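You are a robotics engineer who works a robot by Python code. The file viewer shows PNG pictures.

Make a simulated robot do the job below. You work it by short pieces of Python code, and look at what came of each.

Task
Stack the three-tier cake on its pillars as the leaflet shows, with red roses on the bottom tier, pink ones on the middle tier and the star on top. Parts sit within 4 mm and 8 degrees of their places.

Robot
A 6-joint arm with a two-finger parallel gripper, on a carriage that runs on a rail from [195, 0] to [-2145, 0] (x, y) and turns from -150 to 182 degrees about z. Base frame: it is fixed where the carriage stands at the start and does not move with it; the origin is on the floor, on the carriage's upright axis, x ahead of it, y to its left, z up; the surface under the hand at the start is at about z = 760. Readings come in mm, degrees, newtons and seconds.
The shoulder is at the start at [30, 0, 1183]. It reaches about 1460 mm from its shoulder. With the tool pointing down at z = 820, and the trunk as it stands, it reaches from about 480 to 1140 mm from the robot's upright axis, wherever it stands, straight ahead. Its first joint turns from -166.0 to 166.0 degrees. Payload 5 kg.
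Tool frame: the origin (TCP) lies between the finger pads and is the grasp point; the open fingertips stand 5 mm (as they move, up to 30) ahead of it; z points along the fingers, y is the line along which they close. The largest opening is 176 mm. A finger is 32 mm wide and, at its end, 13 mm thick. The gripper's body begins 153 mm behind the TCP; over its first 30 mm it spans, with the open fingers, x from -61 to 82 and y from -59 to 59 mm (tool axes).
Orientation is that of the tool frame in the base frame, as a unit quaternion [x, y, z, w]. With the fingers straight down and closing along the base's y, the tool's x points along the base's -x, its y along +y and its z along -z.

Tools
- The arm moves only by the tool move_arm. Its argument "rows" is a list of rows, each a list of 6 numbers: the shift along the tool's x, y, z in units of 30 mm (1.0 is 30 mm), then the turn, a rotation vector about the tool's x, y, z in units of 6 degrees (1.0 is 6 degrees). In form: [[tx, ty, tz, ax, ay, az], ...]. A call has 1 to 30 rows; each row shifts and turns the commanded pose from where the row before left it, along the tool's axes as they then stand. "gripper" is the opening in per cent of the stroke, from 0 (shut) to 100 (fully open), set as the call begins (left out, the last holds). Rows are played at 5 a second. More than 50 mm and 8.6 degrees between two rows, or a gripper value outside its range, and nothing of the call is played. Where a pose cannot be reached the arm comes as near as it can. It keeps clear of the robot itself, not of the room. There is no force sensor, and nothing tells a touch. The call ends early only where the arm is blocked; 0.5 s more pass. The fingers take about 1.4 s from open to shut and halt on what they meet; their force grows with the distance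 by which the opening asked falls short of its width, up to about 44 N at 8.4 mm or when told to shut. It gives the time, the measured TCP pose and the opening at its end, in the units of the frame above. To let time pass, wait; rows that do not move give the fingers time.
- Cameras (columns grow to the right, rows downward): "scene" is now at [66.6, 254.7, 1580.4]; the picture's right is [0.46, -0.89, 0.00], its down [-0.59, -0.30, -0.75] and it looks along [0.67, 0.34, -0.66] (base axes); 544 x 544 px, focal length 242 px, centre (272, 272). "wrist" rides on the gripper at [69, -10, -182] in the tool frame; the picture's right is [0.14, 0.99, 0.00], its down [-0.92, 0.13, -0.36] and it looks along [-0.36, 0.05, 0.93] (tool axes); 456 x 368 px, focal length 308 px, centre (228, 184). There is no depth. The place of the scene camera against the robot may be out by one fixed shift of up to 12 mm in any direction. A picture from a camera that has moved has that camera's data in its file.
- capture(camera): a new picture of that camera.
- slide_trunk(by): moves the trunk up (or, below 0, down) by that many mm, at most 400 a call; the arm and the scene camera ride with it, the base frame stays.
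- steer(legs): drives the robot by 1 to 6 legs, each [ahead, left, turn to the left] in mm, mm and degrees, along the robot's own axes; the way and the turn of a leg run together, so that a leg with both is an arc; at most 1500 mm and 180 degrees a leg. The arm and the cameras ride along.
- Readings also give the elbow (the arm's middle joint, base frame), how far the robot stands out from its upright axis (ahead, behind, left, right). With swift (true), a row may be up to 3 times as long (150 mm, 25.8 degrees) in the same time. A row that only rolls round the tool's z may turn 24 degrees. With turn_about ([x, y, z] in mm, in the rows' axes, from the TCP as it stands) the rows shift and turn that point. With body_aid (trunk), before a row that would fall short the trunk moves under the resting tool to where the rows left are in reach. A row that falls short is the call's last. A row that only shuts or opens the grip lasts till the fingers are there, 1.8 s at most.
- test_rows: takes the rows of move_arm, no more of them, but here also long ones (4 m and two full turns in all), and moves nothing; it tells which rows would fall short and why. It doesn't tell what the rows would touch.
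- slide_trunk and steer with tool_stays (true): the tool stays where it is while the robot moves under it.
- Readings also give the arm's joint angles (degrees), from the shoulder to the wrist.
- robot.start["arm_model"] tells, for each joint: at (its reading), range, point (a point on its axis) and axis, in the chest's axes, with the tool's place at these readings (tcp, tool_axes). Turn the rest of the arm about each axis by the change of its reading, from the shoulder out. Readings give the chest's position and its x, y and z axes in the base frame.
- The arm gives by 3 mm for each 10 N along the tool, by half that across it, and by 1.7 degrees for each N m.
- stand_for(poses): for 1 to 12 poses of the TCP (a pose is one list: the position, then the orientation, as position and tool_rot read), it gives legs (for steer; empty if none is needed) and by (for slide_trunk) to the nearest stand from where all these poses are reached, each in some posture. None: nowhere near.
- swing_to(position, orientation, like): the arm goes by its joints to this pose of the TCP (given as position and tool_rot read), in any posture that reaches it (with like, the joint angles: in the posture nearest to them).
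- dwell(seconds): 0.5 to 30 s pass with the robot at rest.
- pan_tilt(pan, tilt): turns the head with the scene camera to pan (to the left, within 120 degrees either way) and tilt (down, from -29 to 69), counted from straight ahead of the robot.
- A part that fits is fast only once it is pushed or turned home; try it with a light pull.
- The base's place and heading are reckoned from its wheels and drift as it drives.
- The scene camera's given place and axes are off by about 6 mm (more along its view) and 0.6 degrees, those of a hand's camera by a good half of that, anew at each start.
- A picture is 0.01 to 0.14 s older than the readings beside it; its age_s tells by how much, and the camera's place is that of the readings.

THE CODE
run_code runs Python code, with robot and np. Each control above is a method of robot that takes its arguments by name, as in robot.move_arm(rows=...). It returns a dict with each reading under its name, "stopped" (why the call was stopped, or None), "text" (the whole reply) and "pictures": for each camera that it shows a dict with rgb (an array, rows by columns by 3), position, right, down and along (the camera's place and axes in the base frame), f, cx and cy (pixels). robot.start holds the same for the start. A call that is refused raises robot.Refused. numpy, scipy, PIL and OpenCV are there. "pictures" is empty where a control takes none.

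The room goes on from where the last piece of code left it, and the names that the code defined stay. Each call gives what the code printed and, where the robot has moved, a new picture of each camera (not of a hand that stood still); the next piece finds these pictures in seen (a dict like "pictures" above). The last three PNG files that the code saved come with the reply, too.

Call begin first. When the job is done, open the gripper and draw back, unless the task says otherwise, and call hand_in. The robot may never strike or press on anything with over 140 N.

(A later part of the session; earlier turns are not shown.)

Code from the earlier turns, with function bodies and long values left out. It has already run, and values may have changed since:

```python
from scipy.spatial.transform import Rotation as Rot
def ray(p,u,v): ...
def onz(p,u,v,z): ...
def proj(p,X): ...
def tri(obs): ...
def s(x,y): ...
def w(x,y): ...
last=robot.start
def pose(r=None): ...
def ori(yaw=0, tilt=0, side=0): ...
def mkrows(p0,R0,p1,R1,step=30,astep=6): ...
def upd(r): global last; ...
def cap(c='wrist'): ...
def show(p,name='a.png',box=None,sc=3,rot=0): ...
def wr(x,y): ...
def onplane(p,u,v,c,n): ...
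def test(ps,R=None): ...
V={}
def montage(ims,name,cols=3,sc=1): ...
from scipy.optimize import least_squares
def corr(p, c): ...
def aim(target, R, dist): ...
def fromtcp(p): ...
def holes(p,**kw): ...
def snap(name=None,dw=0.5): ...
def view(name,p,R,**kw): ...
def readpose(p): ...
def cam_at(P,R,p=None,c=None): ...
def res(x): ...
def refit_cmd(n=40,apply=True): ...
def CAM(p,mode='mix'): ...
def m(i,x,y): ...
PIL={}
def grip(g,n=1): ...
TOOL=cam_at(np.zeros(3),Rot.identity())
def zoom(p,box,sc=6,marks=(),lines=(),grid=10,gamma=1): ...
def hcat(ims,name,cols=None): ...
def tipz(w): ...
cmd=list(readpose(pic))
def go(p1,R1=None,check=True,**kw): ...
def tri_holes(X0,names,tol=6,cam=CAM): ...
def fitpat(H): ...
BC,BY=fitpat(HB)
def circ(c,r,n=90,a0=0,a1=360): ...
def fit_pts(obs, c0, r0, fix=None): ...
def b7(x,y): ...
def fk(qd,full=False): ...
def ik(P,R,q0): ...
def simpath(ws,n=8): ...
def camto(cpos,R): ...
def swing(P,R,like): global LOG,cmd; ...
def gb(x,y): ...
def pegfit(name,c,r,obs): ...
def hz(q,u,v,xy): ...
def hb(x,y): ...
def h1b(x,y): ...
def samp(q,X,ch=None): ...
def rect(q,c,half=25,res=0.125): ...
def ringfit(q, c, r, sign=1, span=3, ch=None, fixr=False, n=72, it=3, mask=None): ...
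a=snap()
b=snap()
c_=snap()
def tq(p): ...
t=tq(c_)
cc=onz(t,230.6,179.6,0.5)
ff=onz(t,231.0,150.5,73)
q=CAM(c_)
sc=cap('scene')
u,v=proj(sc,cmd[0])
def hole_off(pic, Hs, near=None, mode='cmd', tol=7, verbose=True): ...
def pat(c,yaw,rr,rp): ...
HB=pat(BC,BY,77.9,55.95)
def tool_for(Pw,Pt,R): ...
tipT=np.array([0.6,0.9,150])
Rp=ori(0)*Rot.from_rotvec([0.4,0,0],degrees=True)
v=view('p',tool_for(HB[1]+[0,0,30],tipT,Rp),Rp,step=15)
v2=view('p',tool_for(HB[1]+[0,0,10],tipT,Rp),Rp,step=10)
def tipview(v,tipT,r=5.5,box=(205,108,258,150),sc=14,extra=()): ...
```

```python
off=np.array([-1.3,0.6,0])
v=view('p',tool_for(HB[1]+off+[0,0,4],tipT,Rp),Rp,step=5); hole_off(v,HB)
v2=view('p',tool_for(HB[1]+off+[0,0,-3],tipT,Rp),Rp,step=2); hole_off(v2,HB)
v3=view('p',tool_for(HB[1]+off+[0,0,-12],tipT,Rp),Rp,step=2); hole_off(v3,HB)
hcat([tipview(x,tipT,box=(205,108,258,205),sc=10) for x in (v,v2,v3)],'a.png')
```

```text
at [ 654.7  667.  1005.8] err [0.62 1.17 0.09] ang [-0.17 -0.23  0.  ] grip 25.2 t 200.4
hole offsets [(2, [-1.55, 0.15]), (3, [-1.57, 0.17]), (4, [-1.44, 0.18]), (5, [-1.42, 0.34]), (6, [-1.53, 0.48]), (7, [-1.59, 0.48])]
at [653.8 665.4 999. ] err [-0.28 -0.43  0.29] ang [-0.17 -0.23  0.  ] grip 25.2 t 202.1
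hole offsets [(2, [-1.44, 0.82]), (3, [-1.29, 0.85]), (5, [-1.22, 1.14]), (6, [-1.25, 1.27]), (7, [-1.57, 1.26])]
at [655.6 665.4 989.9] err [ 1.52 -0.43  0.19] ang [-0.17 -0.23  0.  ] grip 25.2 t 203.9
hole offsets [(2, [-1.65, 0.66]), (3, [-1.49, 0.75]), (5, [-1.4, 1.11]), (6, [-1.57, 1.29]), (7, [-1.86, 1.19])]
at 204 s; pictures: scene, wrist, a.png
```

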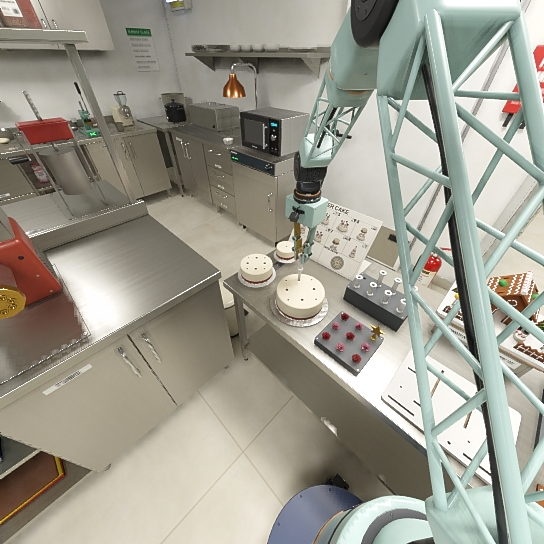

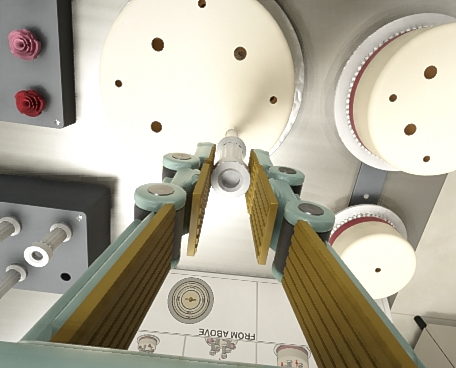

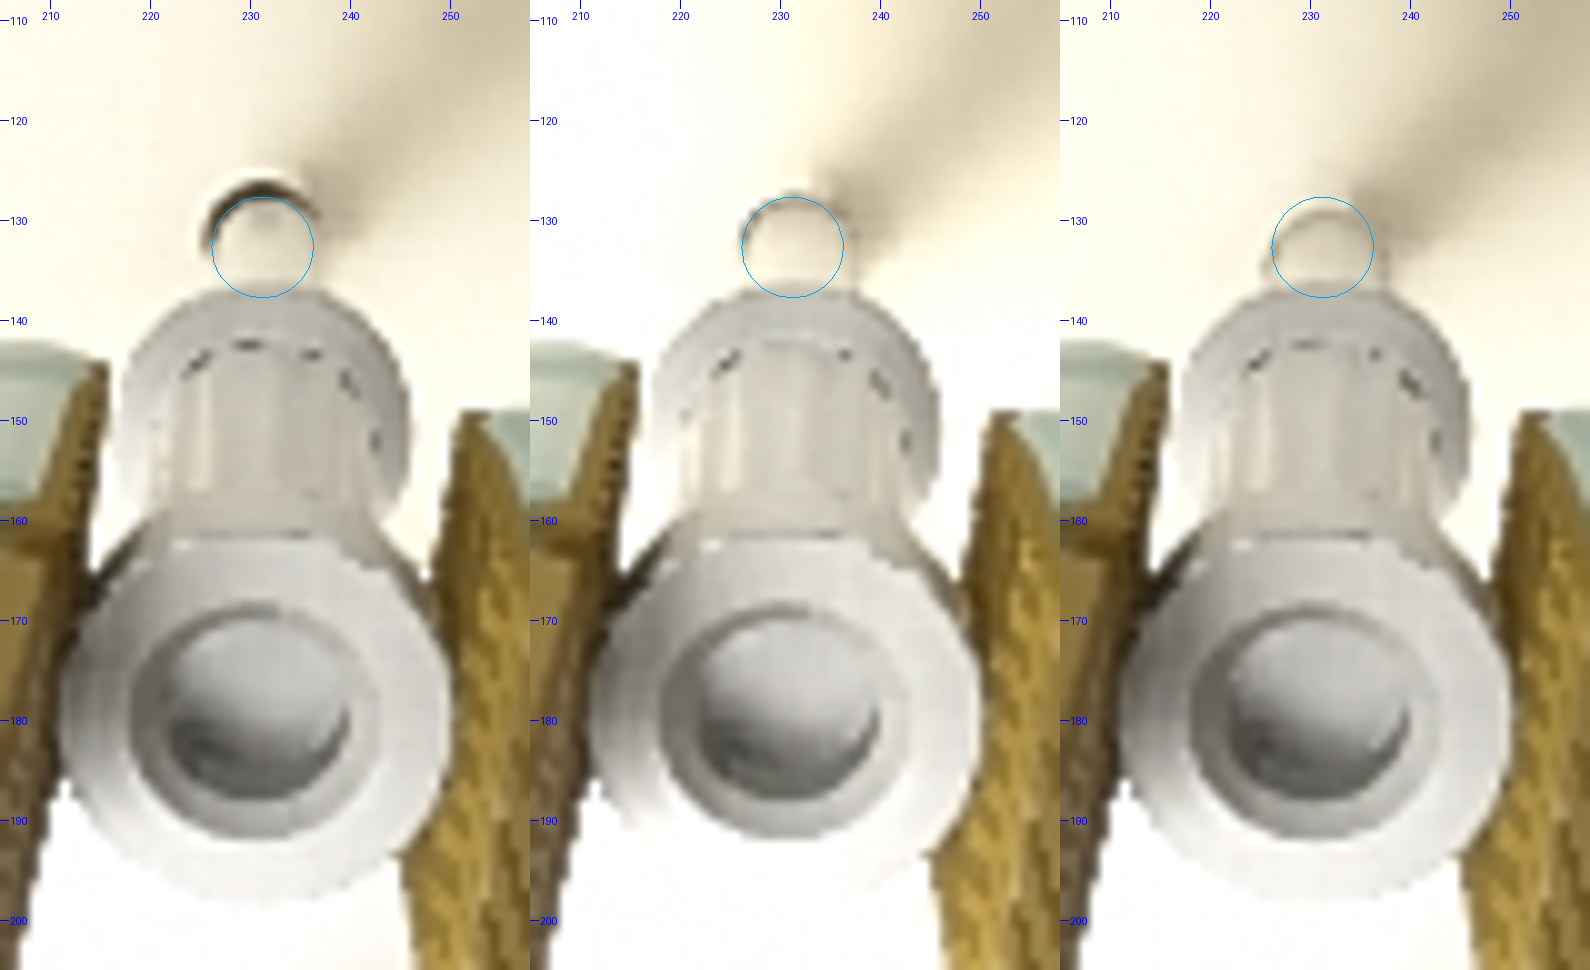

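```python
def locate(pic,Hs,tol=7,verbose=True):
    # true tool position minus commanded (with yaw), from the holes
    q=CAM(pic,'cmd'); H=holes(q); o=[]
    for X in Hs:
        if len(H)==0: break
        d=np.linalg.norm(H[:,:2]-proj(q,X),axis=1)
        if d.min()<tol: o.append((X,H[d.argmin(),:2]))
    if len(o)<2: 
        print('too few holes'); return None
    X=np.array([a for a,b in o]);U=np.array([b for a,b in o])
    def f(x): return np.r_[(proj(cam_at(pic['cp']+x[:3],Rot.from_euler('z',x[3],degrees=True)*pic['cR']),X)-U).ravel(),x[3]*0.3]
    s_=least_squares(f,np.zeros(4),loss='soft_l1',f_scale=0.15)
    if verbose: print('  true-cmd',s_.x,'n',len(o),'res',np.abs(s_.fun).max().round(2))
    return s_.x
locate(v3,HB)
ims=[]
for d in (-35,-60,-72,-75.5):
    v=view('p',tool_for(HB[1]+off+[0,0,d],tipT,Rp),Rp,step=4 if d>-70 else 2); x=locate(v,HB); ims.append(tipview(v,tipT,box=(205,108,258,205),sc=8))
    if last['position'][2]-cmd[0][2]>3: print('resists');break
hcat(ims,'a.png')
```

```text
true-cmd [ 1.53 -0.86  1.42 -0.04] n 5 res 0.07
at [655.4 664.7 967. ] err [ 1.32 -1.13  0.29] ang [-0.06 -0.34  0.  ] grip 25.2 t 206.0
  true-cmd [ 1.43 -0.77  1.73 -0.03] n 5 res 0.1
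at [653.7 665.2 942. ] err [-0.38 -0.63  0.29] ang [-0.17 -0.23  0.  ] grip 25.2 t 208.1
  true-cmd [ 1.38 -0.86  1.23 -0.03] n 5 res 0.11
at [654.2 665.3 930.5] err [ 0.12 -0.53  0.79] ang [-0.06 -0.23  0.  ] grip 25.2 t 210.2
  true-cmd [ 1.76 -1.05  1.71 -0.04] n 5 res 0.08
at [654.5 664.9 927.6] err [ 0.42 -0.93  1.39] ang [-0.17 -0.34  0.  ] grip 25.2 t 211.4
  true-cmd [ 1.56 -0.55  2.51 -0.04] n 5 res 0.12
at 212 s; pictures: scene, wrist, a.png
```

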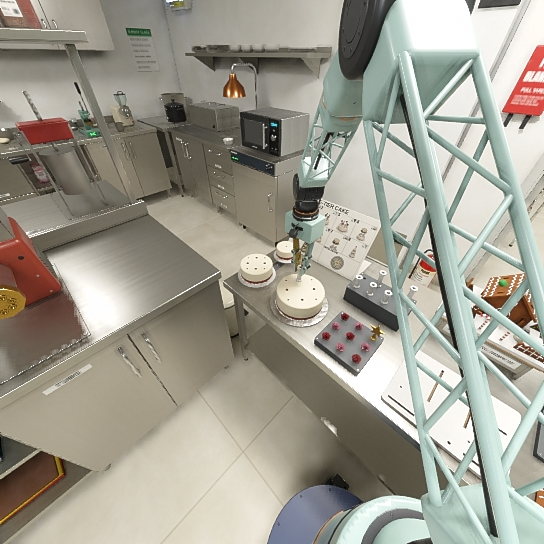

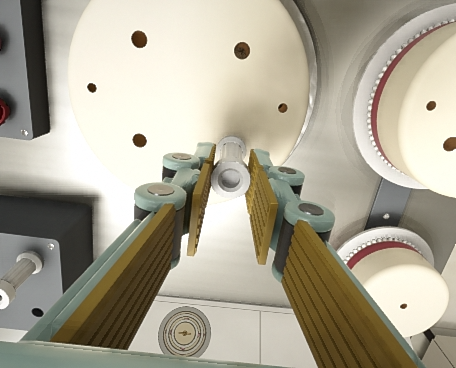

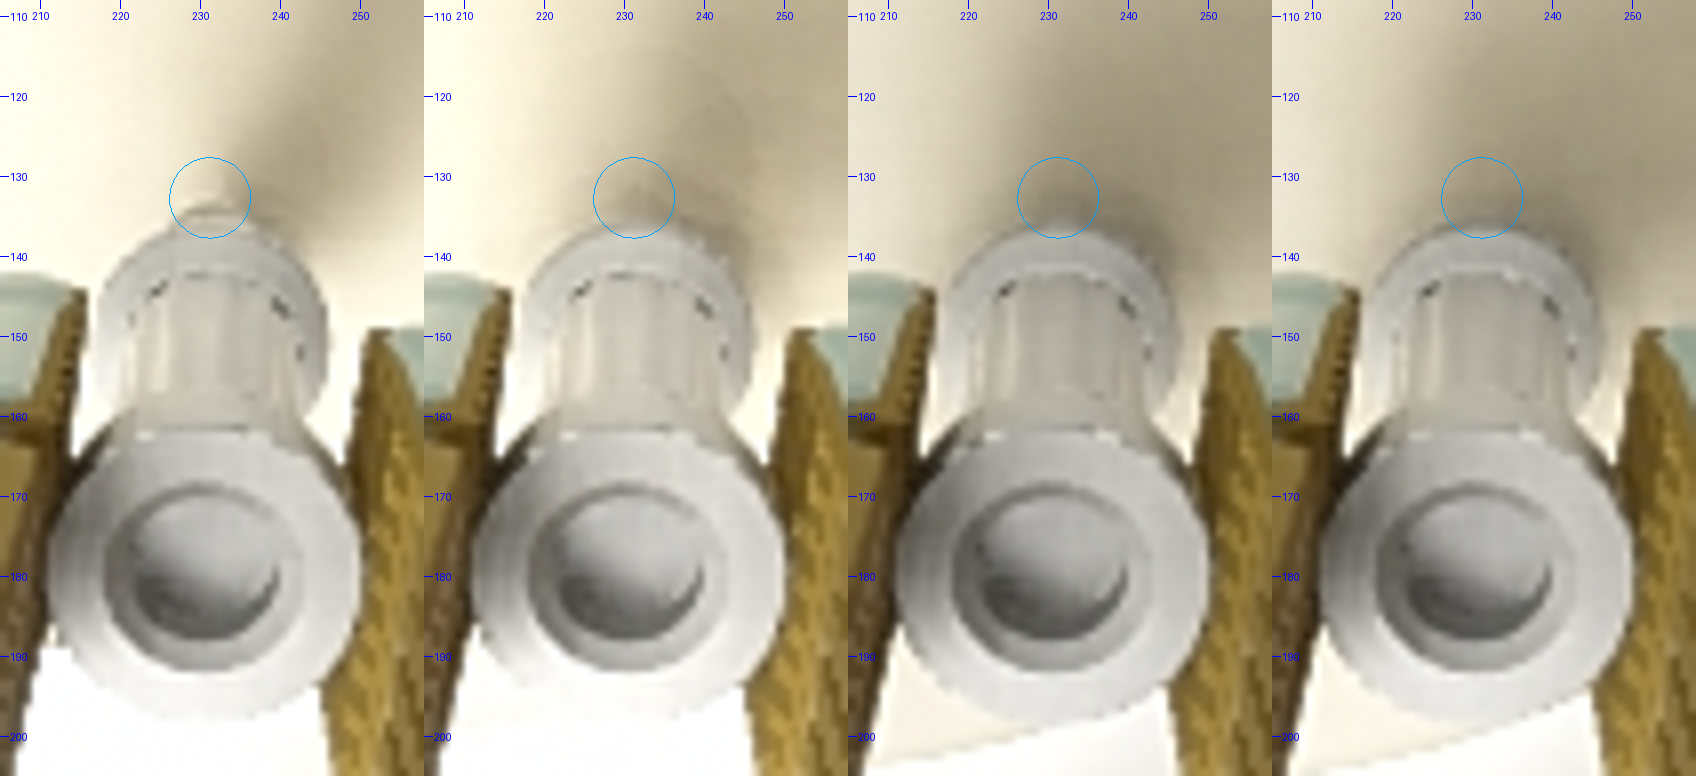

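```python
v=view('p',cmd[0]+[0,0,-2.5],Rp,step=1.5); x=locate(v,HB)
go(cmd[0]+[0,0,2.5],step=3)
print(grip(25,2)); a=snap(); locate(a,HB)
b=view('p',cmd[0]+[0,0,70],Rp,step=15); locate(b,HB)
c_=view('p',[640,560,1020],ori(0)); x=locate(c_,HB)
for im in (b,c_):
    x=locate(im,HB,verbose=False); q=cam_at(im['cp']+x[:3],im['cR'],im)
    print(ringfit(q,HB[1]+[0,0,75],7.7,sign=-1,span=1.5))
q=cam_at(c_['cp']+x[:3],c_['cR'],c_); u,v_=proj(q,HB[1]+[0,0,40])
zoom(q,(u-50,v_-50,u+50,v_+50),8,lines=[proj(q,circ(HB[1],13)),proj(q,circ(HB[1]+[0,0,75],13))]).save('a.png')
```

```text
at [654.7 664.8 927.5] err [ 0.62 -1.03  3.79] ang [-0.17 -0.23  0.  ] grip 25.2 t 212.4
  true-cmd [ 1.59 -0.55  5.14 -0.04] n 5 res 0.12
at [654.7 664.8 927.5] err [ 0.62 -1.03  1.29] ang [-0.17 -0.23  0.  ] grip 25.2 t 213.3
44.0
  true-cmd [ 1.55 -0.55  1.49 -0.03] n 5 res 0.16
at [654.6 664.4 997.2] err [ 0.52 -1.43  0.99] ang [-0.06 -0.46  0.  ] grip 44.0 t 216.2
  true-cmd [ 1.45 -1.23  1.3  -0.03] n 5 res 0.05
at [ 642.4  559.7 1020.2] err [ 2.4 -0.3  0.2] ang [ 0.46 -0.11  0.  ] grip 44.0 t 217.9
  true-cmd [ 0.88 -0.54  0.85 -0.01] n 6 res 0.09
(array([655.12, 664.73, 926.7 ]), np.float64(8.038019443862332), np.float64(0.08543164870261855), np.int64(72))
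(array([655.4 , 665.18, 926.7 ]), np.float64(7.441857483291499), np.float64(0.32064429693547813), np.int64(68))
at 218 s; pictures: scene, wrist, a.png
```

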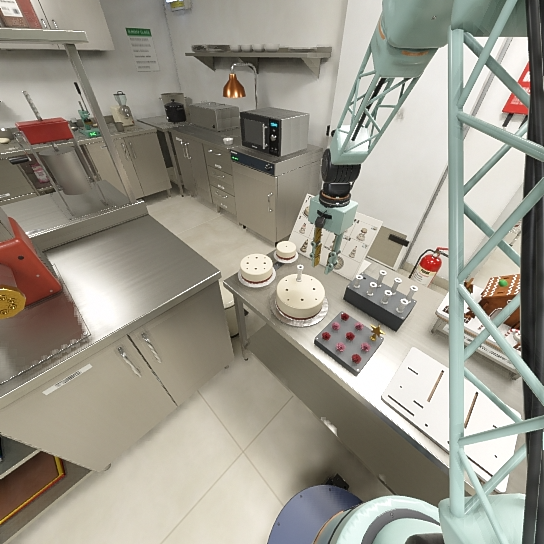

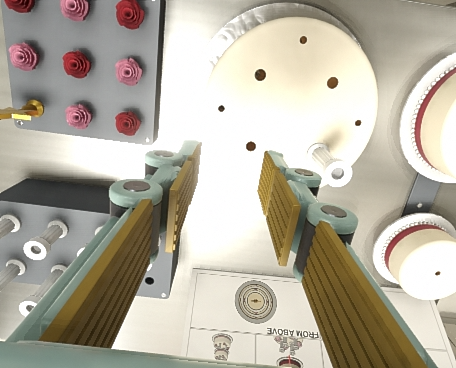

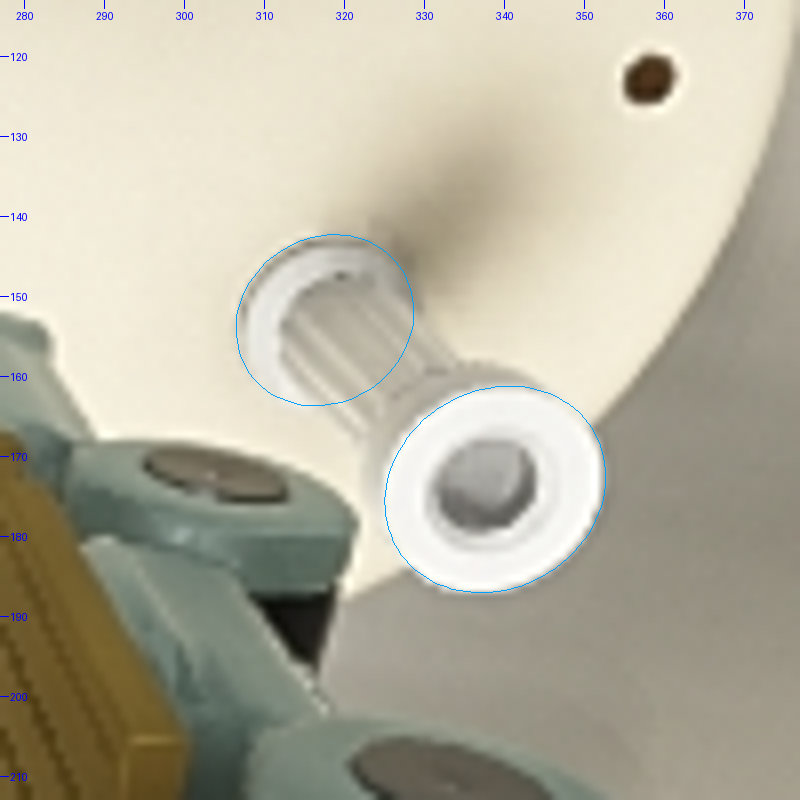

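```python
for k in PIL:
    cs=[]
    for v in ['e3','e4','e5','e6']:
        c=PIL[k].copy(); c[2]=917 if k[0]=='l' else 897
        c,r,e,n=ringfit(CAM(V[v]),c,13); 
        if n>50 and abs(r-13)<0.3: cs.append(c)
    PIL[k]=np.median(cs,0); print(k,PIL[k],len(cs))
refit_cmd()
def pick_pillar(k,R=None,safe=1030,lift=110):
    R=R or ori(0); c=PIL[k].copy()
    if cmd[0][2]<safe-1: go([cmd[0][0],cmd[0][1],safe],verbose=False)
    go([c[0],c[1],max(safe,cmd[0][2])],R,grip=28,verbose=False)
    v=view('p',c+[0,0,45],R,step=20,verbose=False); q=CAM(v,'cmd'); c2,r,e,n=ringfit(q,c,7.9,sign=-1,span=2); c3,r3,e3,n3=ringfit(q,c,13,span=2,fixr=True)
    print('socket',c2-c,round(r,2),round(e,2),n,'outer',c3-c,round(e3,2),n3)
    d=(c2-c) if (n>45 and e<0.2 and abs(r-7.9)<0.5) else ((c3-c) if (n3>35 and e3<0.25) else np.zeros(3))
    a=view('p',c+d,R,step=10,verbose=False)
    w_=grip(9,3); print('grip',w_)
    go(cmd[0]+[0,0,15],step=5,verbose=False); go(cmd[0]+[0,0,lift-15],step=15); b=snap()
    return a,b
def hover(target,tipT,R,Hs,safe=1100,h=10):
    if cmd[0][2]<safe-1: go([cmd[0][0],cmd[0][1],safe],verbose=False)
    P=tool_for(target,tipT,R); go([P[0],P[1],max(safe,cmd[0][2])],R,verbose=False)
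    v=view('p',P+[0,0,30],R,step=15,verbose=False); x=locate(v,Hs)
    off=-np.r_[x[:2],0] if x is not None else np.zeros(3)
    v2=view('p',P+off+[0,0,h],R,step=8); x=locate(v2,Hs)
    return v,v2,x
a,b=pick_pillar('l2')
v,v2,x=hover(HB[7],tipT,Rp,HB)
hcat([tipview(i,tipT,box=(205,108,258,205),sc=9) for i in (a,b,v,v2)],'a.png')
```

```text
s0 [804.91 289.74 897.  ] 4
s1 [805.15 351.34 897.  ] 4
s2 [805.49 413.09 897.  ] 4
s3 [805.8  474.81 897.  ] 4
l0 [874.51 289.29 917.  ] 4
l1 [874.83 350.74 917.  ] 3
l2 [875.44 412.54 917.  ] 3
l3 [875.62 474.53 917.  ] 4
G [ 0.72 -0.42  0.64 -0.01 -0.11 -0.03] res [0.54 0.69 0.99 0.06 0.13 0.03]
socket [-0.73  0.13  0.  ] 8.06 0.09 72 outer [-0.36  0.07  0.  ] 0.11 45
grip 25.1
at [ 875.5  411.5 1028.7] err [ 0.79 -1.17  1.7 ] ang [0.23 0.11 0.  ] grip 25.1 t 229.1
  true-cmd [ 1.23 -1.41  1.15 -0.06] n 6 res 1.06
at [ 655.5  585.6 1012. ] err [-1.   -1.94  0.29] ang [ 0.06 -0.34 -0.11] grip 25.1 t 235.9
  true-cmd [ 0.35 -1.08  0.21 -0.08] n 5 res 0.05
at 236 s; pictures: scene, wrist, a.png
```

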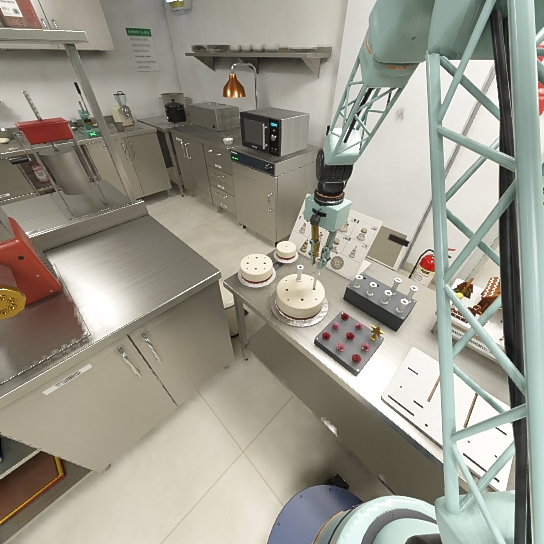

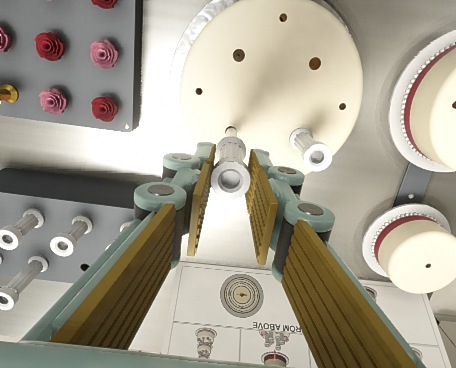

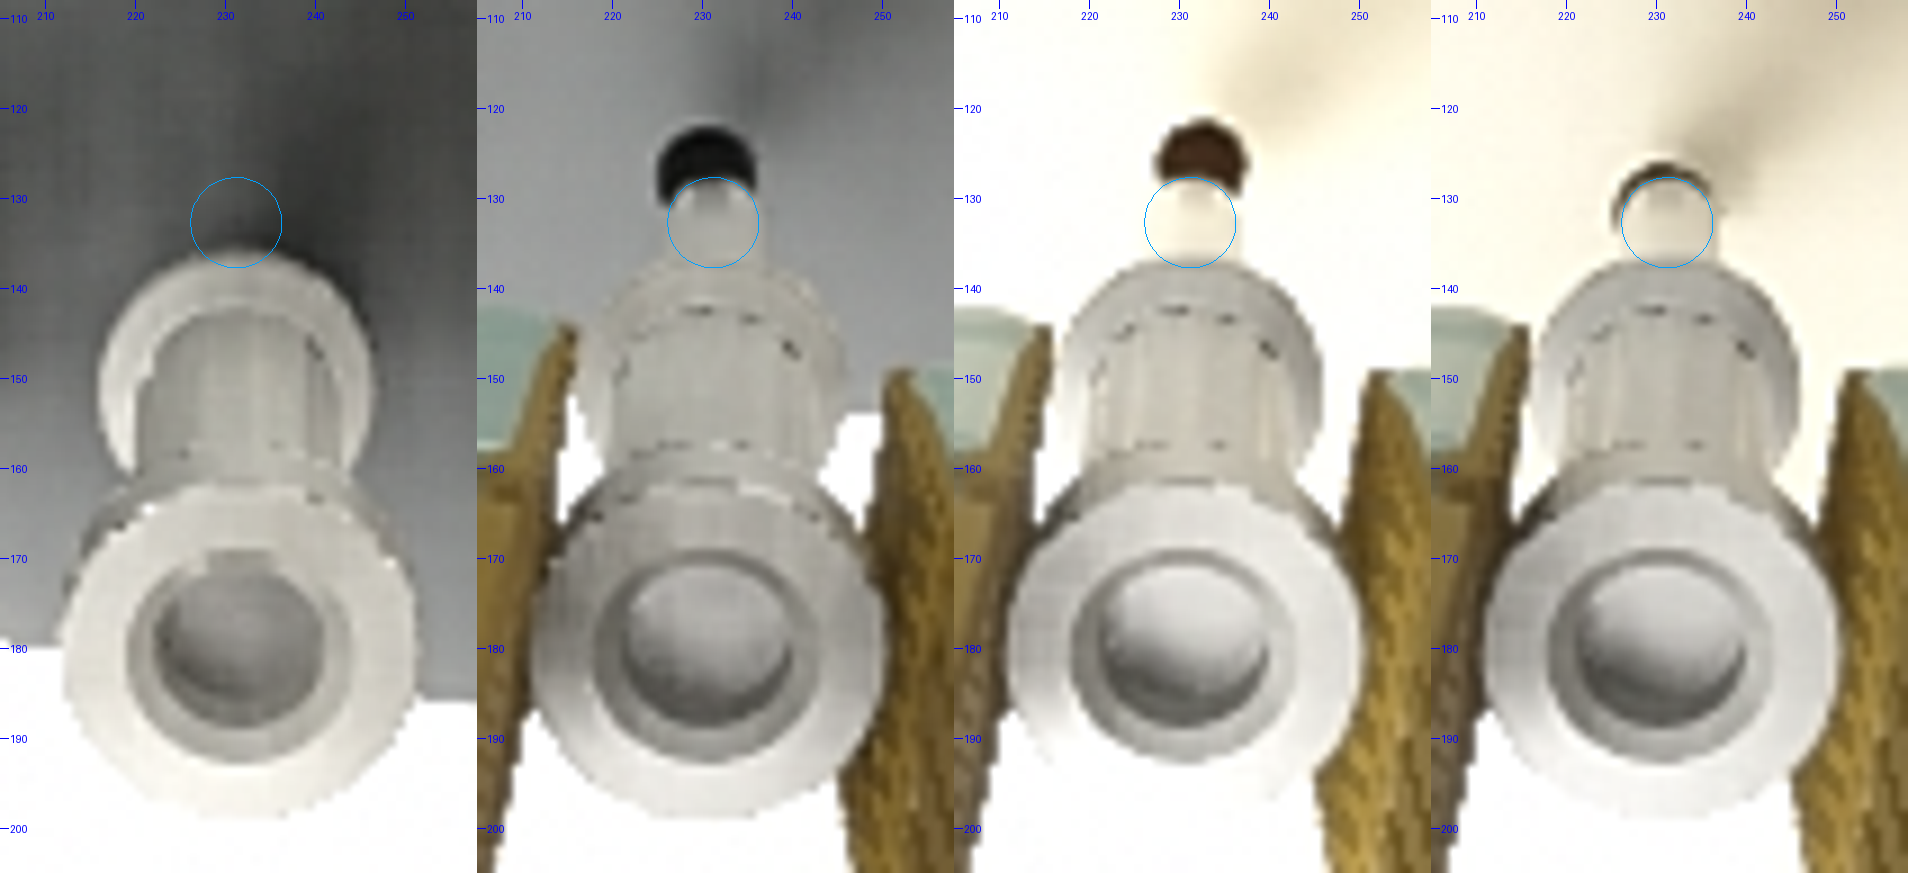

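```python
def others(Hs,target): return np.array([h for h in Hs if np.linalg.norm(h[:2]-target[:2])>5])
def insert(target,tipT,R,Hs,x,stages,press=2.5,box=(205,108,258,205)):
    Hs=others(Hs,target); P=tool_for(target,tipT,R); off=-np.r_[x[:2],0]; z0=x[2]; ims=[]; ok=True
    for i,d in enumerate(stages):
        v=view('p',P+off+[0,0,d-z0],R,step=2 if (i<3 or i==len(stages)-1) else 4,verbose=False); x=locate(v,Hs,verbose=False); ims.append(v)
        rd=readpose(v)[0]-v['cp']
        print(d,'lag',None if x is None else np.round(x[:3]+off-[0,0,z0],2),'read',rd)
        lag=(x[2]-z0) if x is not None else rd[2]
        if i==0 and x is not None: off=-np.r_[x[:2],0]
        if lag>2.2 and i<len(stages)-1: print('resists'); ok=False; go(cmd[0]+[0,0,lag+1],step=2); break
    if ok:
        v=view('p',cmd[0]+[0,0,-press],R,step=1.5,verbose=False); x=locate(v,Hs,verbose=False); ims.append(v)
        print('press lag',None if x is None else np.round(x[:3]+off-[0,0,z0],2),'read',readpose(v)[0]-v['cp'])
    return ok,ims,(None if x is None else x[2]-z0)
def hover(target,tipT,R,Hs,safe=1100,h=8):
    Hs=others(Hs,target)
    if cmd[0][2]<safe-1: go([cmd[0][0],cmd[0][1],safe],verbose=False)
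    P=tool_for(target,tipT,R); go([P[0],P[1],max(safe,cmd[0][2])],R,verbose=False)
    v=view('p',P+[0,0,30],R,step=15,verbose=False); x=locate(v,Hs)
    off=-np.r_[x[:2],0] if x is not None else np.zeros(3)
    v2=view('p',P+off+[0,0,h],R,step=8); x=locate(v2,Hs)
    return v,v2,x
ok,ims,lag=insert(HB[7],tipT,Rp,HB,x,[3,-4,-12,-40,-68,-75])
hcat([tipview(i,tipT,box=(205,108,258,205),sc=5) for i in ims],'a.png')
if ok and lag>1.2:
    go(cmd[0]+[0,0,lag-0.5],step=3); grip(25,2); view('p',cmd[0]+[0,0,70],Rp,step=15)
```

```text
3 lag [ 0.38  0.59 -0.09] read [ 0.66 -0.66 -0.2 ]
-4 lag [-0.18 -0.69 -0.23] read [ 0.14 -1.76 -0.62]
-12 lag [ 0.1  -0.55  0.08] read [ 0.64 -1.15  0.09]
-40 lag [ 0.35 -0.32  0.4 ] read [ 0.84 -0.84  0.23]
-68 lag [-0.16 -0.3   0.23] read [ 0.46 -0.62  0.13]
-75 lag [-0.07 -0.24  0.81] read [ 0.94 -1.45  0.75]
press lag [-0.03 -0.23  2.85] read [ 0.99 -1.31  2.94]
at [656.8 584.5 926.6] err [-0.21 -2.12  0.25] ang [ 0.29 -0.46  0.  ] grip 25.1 t 248.8
at [658.2 586.2 995.7] err [ 1.19 -0.42 -0.65] ang [-0.06  0.11 -0.  ] grip 44.0 t 251.3
at 252 s; pictures: scene, wrist, a.png
```

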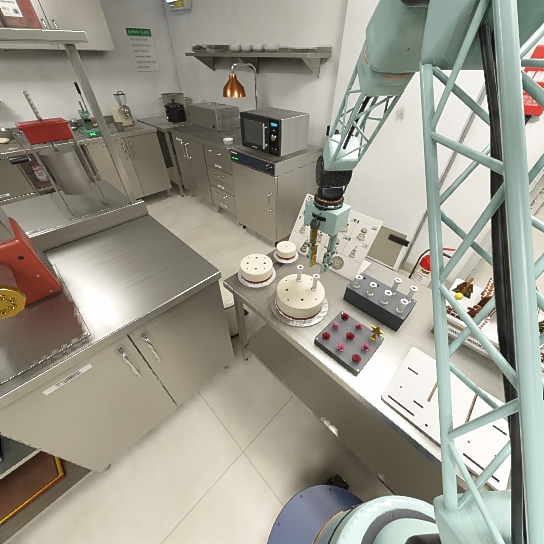

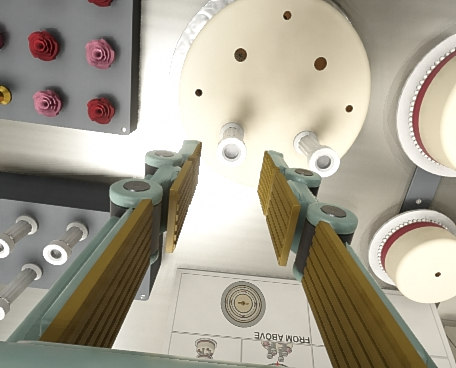

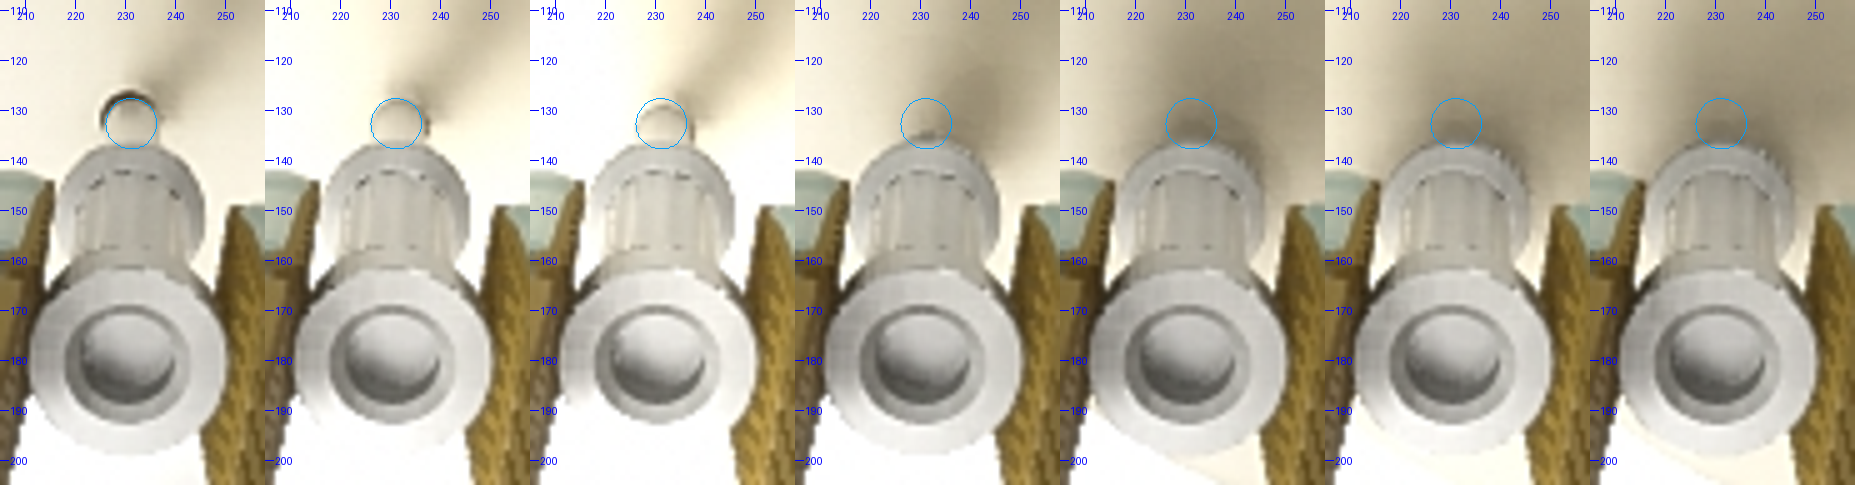

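```python
a,b=pick_pillar('l1')
v,v2,x=hover(HB[3],tipT,Rp,HB)
hcat([tipview(i,tipT,box=(205,108,258,205),sc=8) for i in (a,b,v,v2)],'a.png')
```

```text
socket [0.29 0.88 0.  ] 8.07 0.08 70 outer [0.6  0.79 0.  ] 0.2 45
grip 25.1
at [ 874.5  350.8 1026.6] err [-0.62 -0.81 -0.4 ] ang [0.23 0.11 0.  ] grip 25.1 t 263.1
  true-cmd [ 0.83  0.14 -0.24 -0.11] n 3 res 0.03
at [ 576.6  662.6 1009.7] err [ 1.14 -0.13 -0.01] ang [0.06 0.   0.  ] grip 25.1 t 270.8
  true-cmd [ 1.04  0.89  0.01 -0.12] n 3 res 0.04
at 271 s; pictures: scene, wrist, a.png
```

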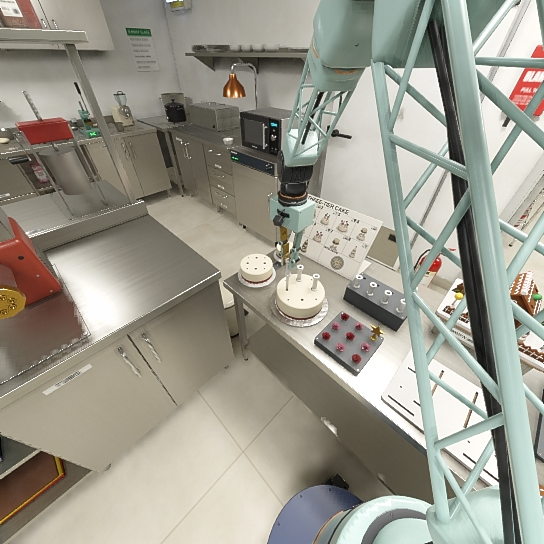

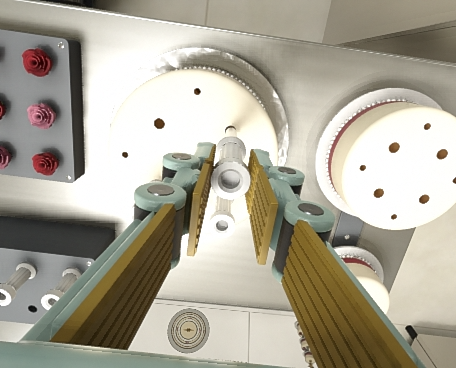

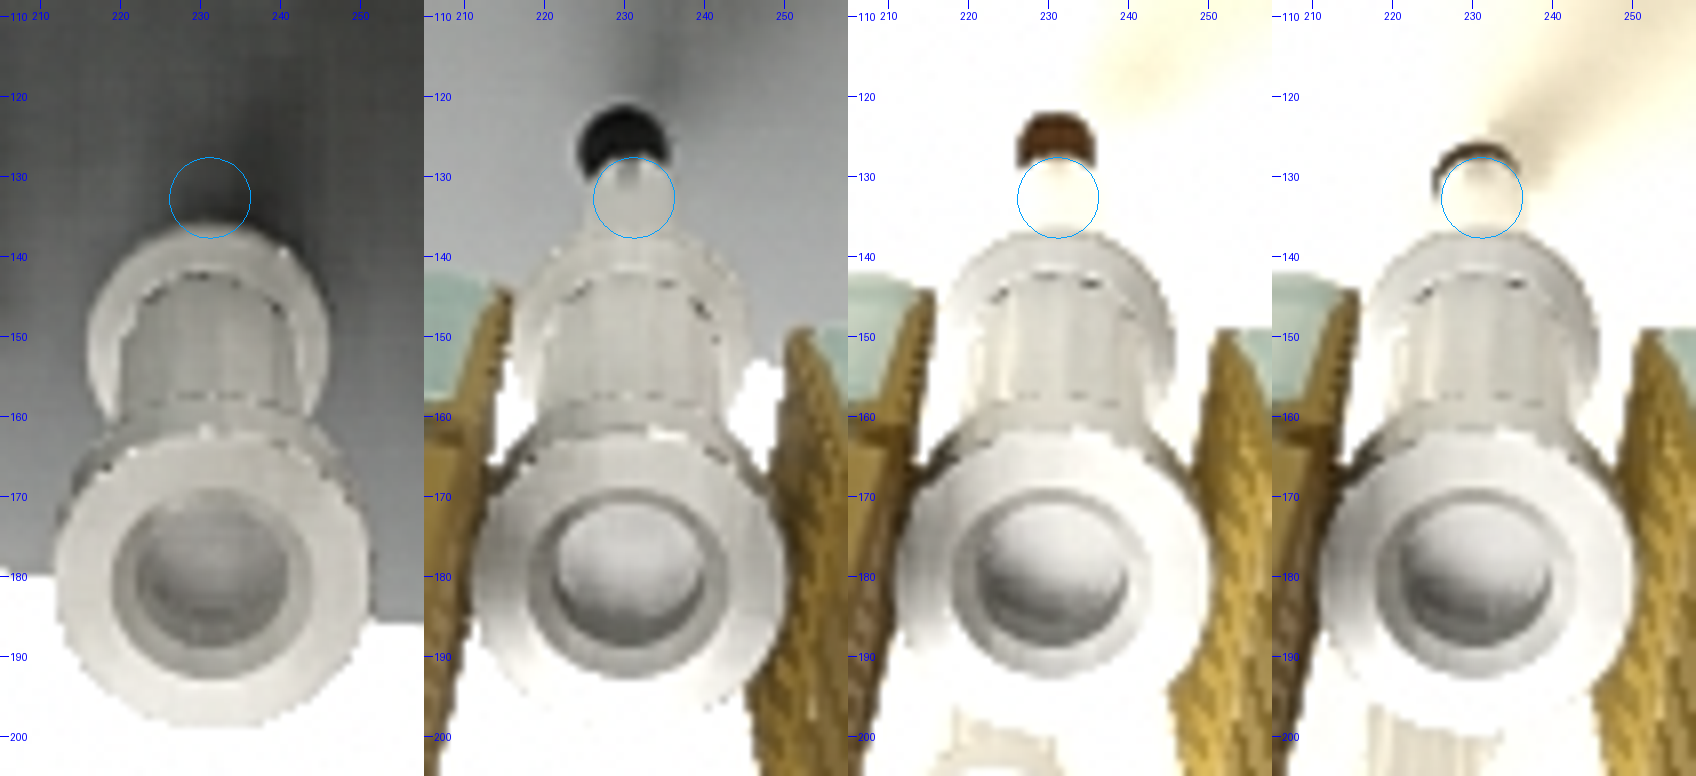

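```python
ok,ims,lag=insert(HB[3],tipT,Rp,HB,x,[3,-4,-12,-40,-68,-75])
hcat([tipview(i,tipT,box=(205,108,258,205),sc=5) for i in ims],'b.png')
if ok and lag>1.2:
    go(cmd[0]+[0,0,lag-0.5],step=3); grip(25,2); view('p',cmd[0]+[0,0,70],Rp,step=15)
    a,b=pick_pillar('l0')
    v,v2,x=hover(HB[5],tipT,Rp,HB)
    hcat([tipview(i,tipT,box=(205,108,258,205),sc=8) for i in (a,b,v,v2)],'a.png')
```

```text
3 lag [-0.31  0.51  0.39] read [ 0.17  0.76 -0.02]
-4 lag [ 0.42 -0.21 -0.54] read [ 0.67  0.22 -0.31]
-12 lag [-0.2  -0.44 -0.44] read [ 0.92  0.14 -0.62]
-40 lag [ 0.45 -0.23  0.53] read [1.24 0.47 1.32]
-68 lag [ 0.45 -0.21  0.05] read [ 1.05  0.15 -0.56]
-75 lag [ 0.54 -0.37 -0.13] read [ 1.96 -0.08  0.57]
press lag [ 0.46 -0.23  2.82] read [0.73 0.57 2.56]
at [577.3 660.7 927.1] err [ 1.73 -0.78  0.58] ang [ 0.51  0.23 -0.  ] grip 25.1 t 283.4
at [576.9 661.6 997.7] err [1.33 0.12 1.18] ang [ 0.29 -0.11 -0.11] grip 44.1 t 285.9
socket [-0.78  0.16  0.  ] 8.09 0.1 72 outer [-0.51  0.16  0.  ] 0.2 45
grip 25.1
at [ 875.5  289.5 1027.5] err [1.77 0.05 0.5 ] ang [0.11 0.   0.  ] grip 25.1 t 298.9
  true-cmd [ 0.65 -1.11  0.   -0.03] n 2 res 0.01
at [ 578.5  582.5 1009.2] err [ 0.51 -2.4  -0.51] ang [ 0.06  0.11 -0.  ] grip 25.1 t 306.8
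  true-cmd [ 0.4  -1.08 -0.49 -0.1 ] n 2 res 0.03
at 307 s; pictures: scene, wrist, b.png, a.png
```

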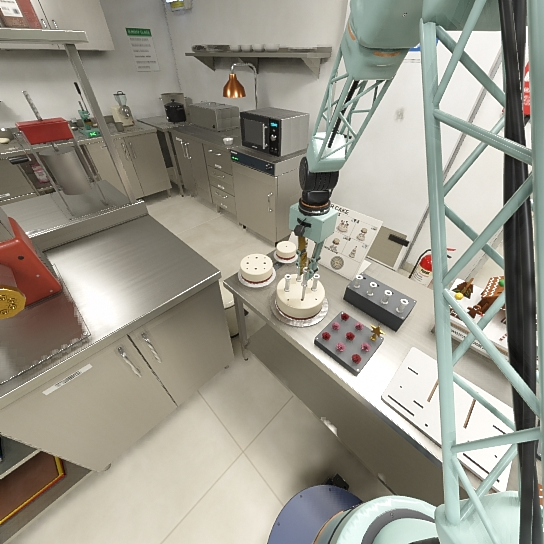

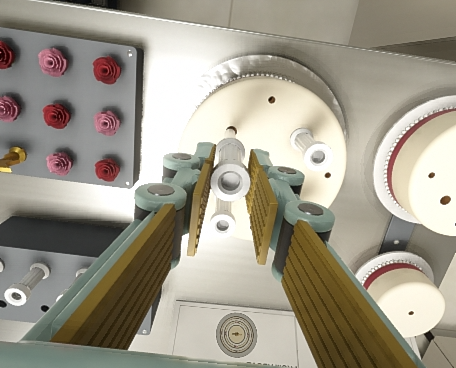

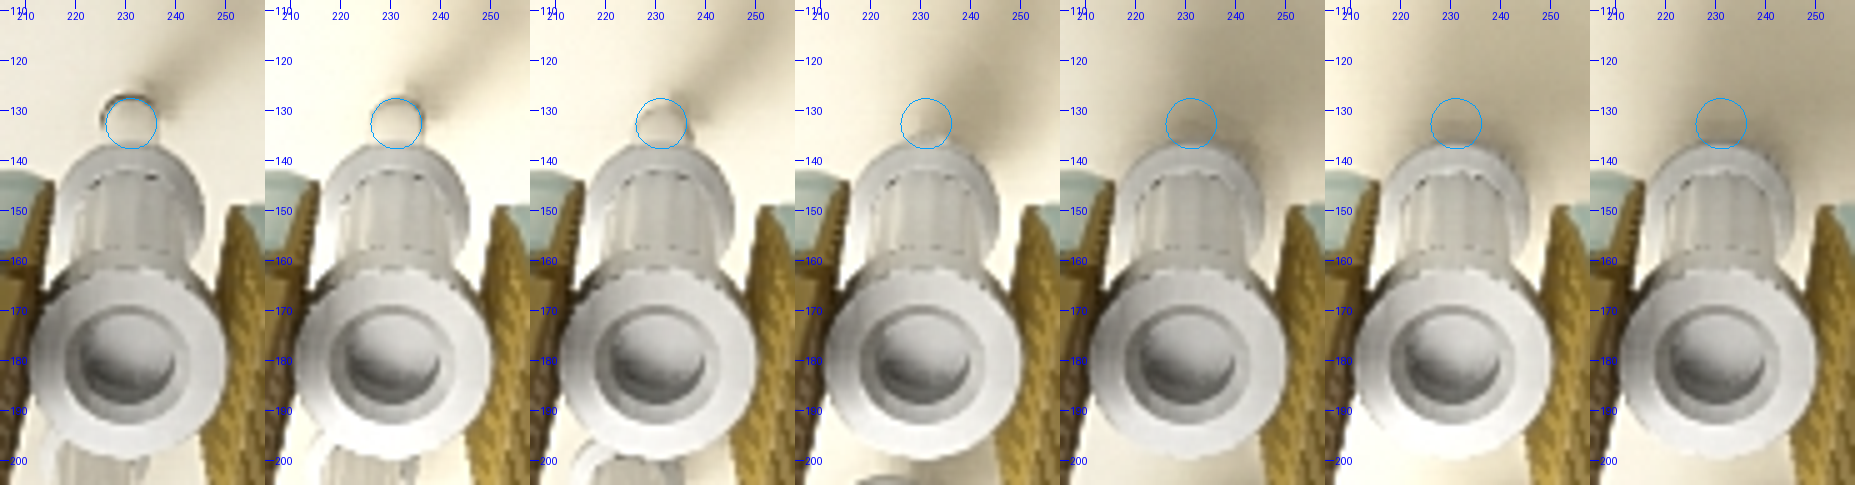

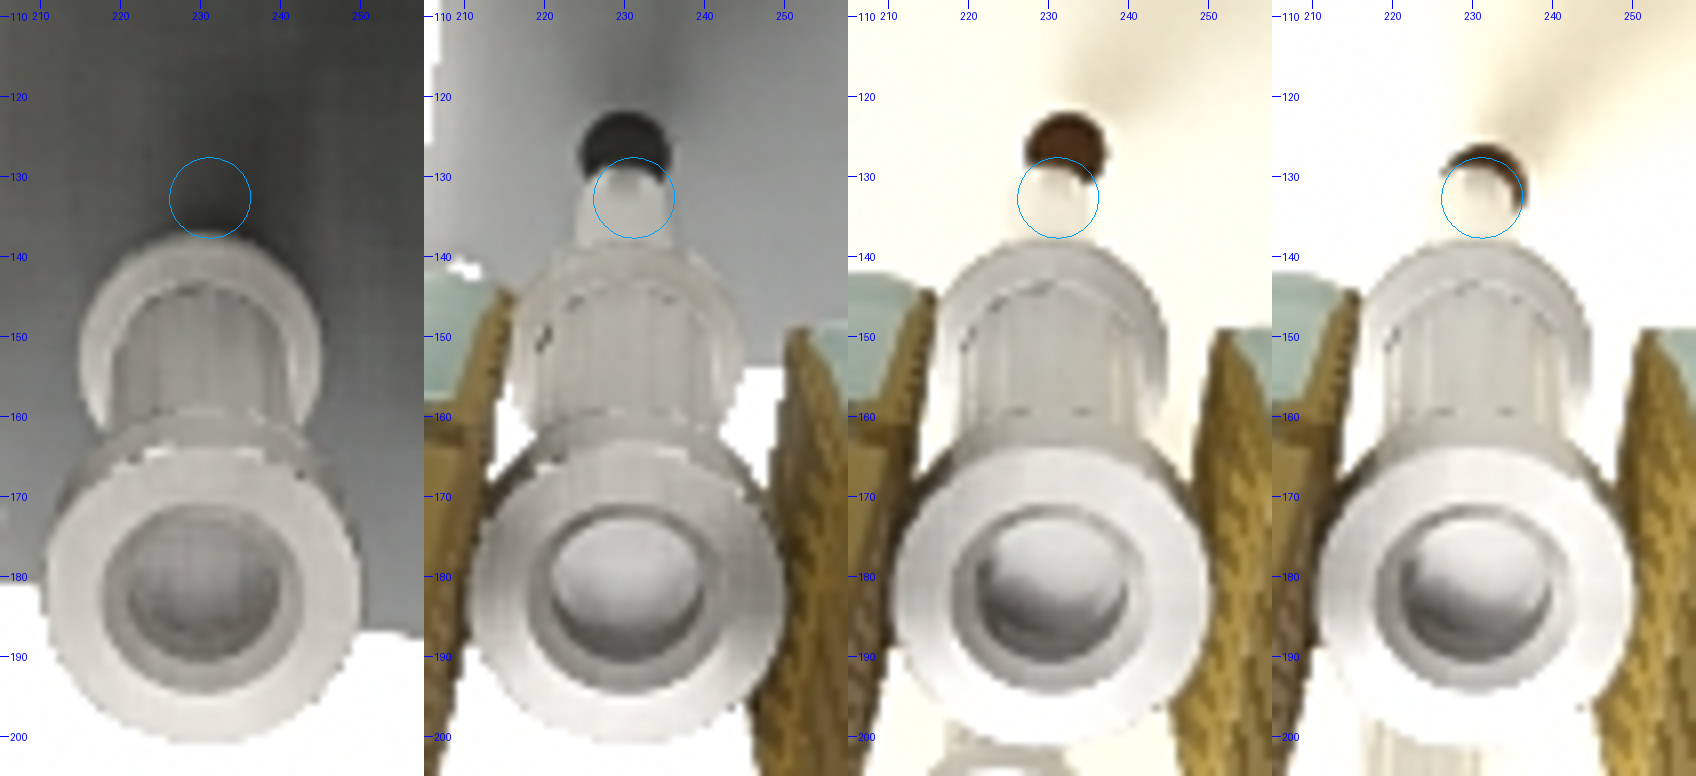

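```python
tip4=np.array([-0.3,-0.5,150]); R4=ori(0)
v=view('p',tool_for(HB[5],tip4,R4)-np.r_[x[:2],0]+[0,0,8],R4,step=3); x=locate(v,others(HB,HB[5]))
ok,ims,lag=insert(HB[5],tip4,R4,HB,x,[3,-4,-12,-40,-68,-75])
hcat([tipview(i,tip4,box=(205,108,258,205),sc=4) for i in [v]+ims],'b.png')
if ok and lag>1.2:
    go(cmd[0]+[0,0,lag-0.5],step=3); grip(25,2); view('p',cmd[0]+[0,0,70],R4,step=15)
    grip(70); view('k0',[600,624,1030],ori(0)); locate(V['k0'],HB)
```

```text
at [ 577.7  582.4 1009.5] err [ 0.35 -2.81 -0.2 ] ang [0.11 0.   0.  ] grip 25.1 t 308.1
  true-cmd [ 0.12 -0.15  0.78 -0.03] n 2 res 0.01
3 lag [-0.07 -0.09  0.19] read [-0.28 -2.47  0.92]
-4 lag [0.13 0.37 0.07] read [ 0.73 -0.58 -0.37]
-12 lag [ 0.54 -0.5  -0.42] read [ 0.46 -1.69  0.39]
-40 lag [ 1.18  0.48 -3.84] read [ 0.47 -1.85  0.15]
too few holes
-68 lag None read [ 0.45 -1.32 -0.34]
too few holes
-75 lag None read [ 0.37 -2.27 -0.16]
too few holes
press lag None read [ 0.19 -2.23  2.27]
Traceback (most recent call last):
  File "code47", line 6, in <module>
    if ok and lag>1.2:
              ^^^^^^^
TypeError: '>' not supported between instances of 'NoneType' and 'float'
at 321 s; pictures: scene, wrist, b.png
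```

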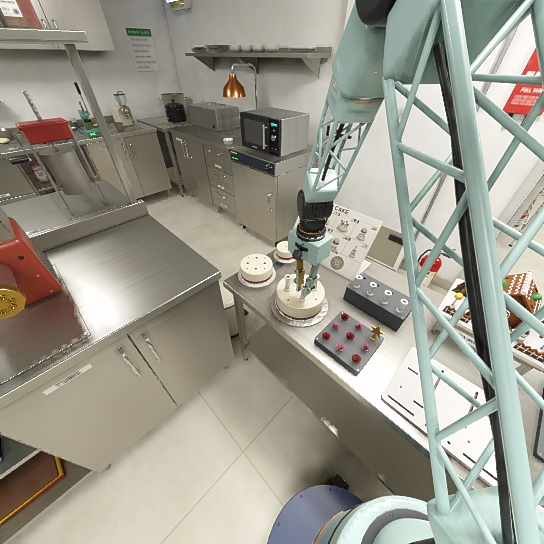

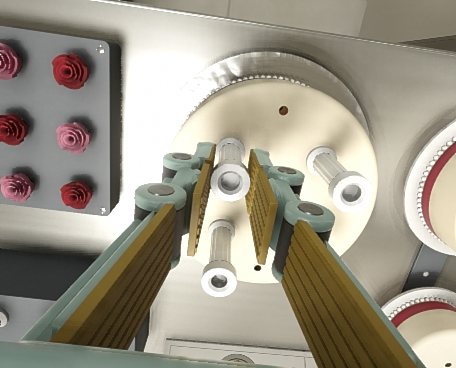

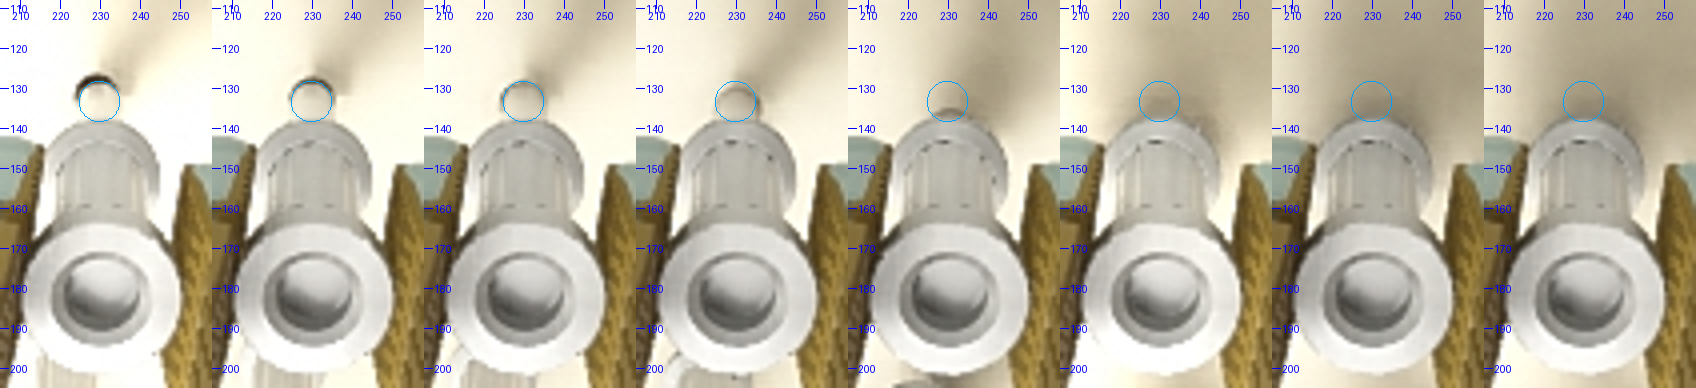

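```python
go(cmd[0]+[0,0,2],step=3); grip(25,2); view('p',cmd[0]+[0,0,70],R4,step=15)
grip(75)
view('k0',[600,624,1010],ori(0)); view('k1',[616,610,1010],ori(90)); view('k2',[616,640,1010],ori(-80)); 
def CAML(pic,Hs):
    x=locate(pic,Hs); q=cam_at(pic['cp']+x[:3],Rot.from_euler('z',x[3],degrees=True)*pic['cR'],pic); return q
def caps(names,Hs,Hp,h):
    Q=[CAML(V[k],Hs) for k in names]; out=[]
    for X in Hp:
        o=[]
        for q in Q:
            c,r,e,n=ringfit(q,X+[0,0,h],7.9,sign=-1,span=1.6)
            print('   ',c[:2]-X[:2],round(r,2),round(e,2),n)
            if n>40 and e<0.25 and abs(r-7.9)<0.5: o.append((q,*proj(q,c)))
        if len(o)>1: Y,e=tri(o); print(Y-X,np.abs(e).max()); out.append(Y)
    return Q,out
Q,out=caps(['k0','k1','k2'],HB[::2],HB[1::2],75)
hcat([zoom(q,(110,40,350,280),3,grid=0,lines=[proj(q,circ(X+[0,0,h],13)) for X in HB[1::2] for h in (0,75)]) for q in Q[:2]],'a.png')
```

```text
at [577.9 581.6 925.7] err [ 0.21 -2.78  0.27] ang [ 0.11 -0.23  0.  ] grip 25.1 t 321.0
at [577.1 582.9 995.2] err [-0.59 -1.48 -0.23] ang [ 0.11 -0.23  0.  ] grip 44.1 t 323.3
at [ 601.1  622.3 1007.4] err [ 1.1 -1.7 -2.6] ang [-0.23  0.    0.  ] grip 132.1 t 325.8
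at [ 615.6  609.2 1010.6] err [-0.4 -0.8  0.6] ang [0.   0.16 0.32] grip 132.1 t 329.2
at [ 615.5  637.9 1008.4] err [-0.5 -2.1 -1.6] ang [ 0.26 -0.22 -0.18] grip 132.1 t 335.1
  true-cmd [ 0.84 -1.49 -0.72 -0.05] n 4 res 0.09
  true-cmd [-0.61 -1.56  0.27  0.06] n 4 res 0.05
  true-cmd [ 0.81 -1.08  0.18 -0.03] n 4 res 0.13
    [ 0.88 -0.68] 6.95 0.42 65
    [ 1.19 -0.07] 7.49 0.29 72
    [ 0.64 -0.15] 7.35 0.29 72
    [-0.46  0.15] 6.91 0.38 71
    [-0.25 -0.25] 7.51 0.21 67
    [ 0.11 -0.92] 7.13 0.26 72
    [-0.91 -0.7 ] 7.02 0.25 72
    [0.38 0.55] 7.37 0.49 57
    [ 0.58 -0.67] 7.19 0.35 69
    [ 0.54 -0.35] 6.97 0.43 71
    [0.63 0.11] 7.02 0.37 72
    [-0.   -0.49] 7.18 0.35 71
at 336 s; pictures: scene, wrist, a.png
```

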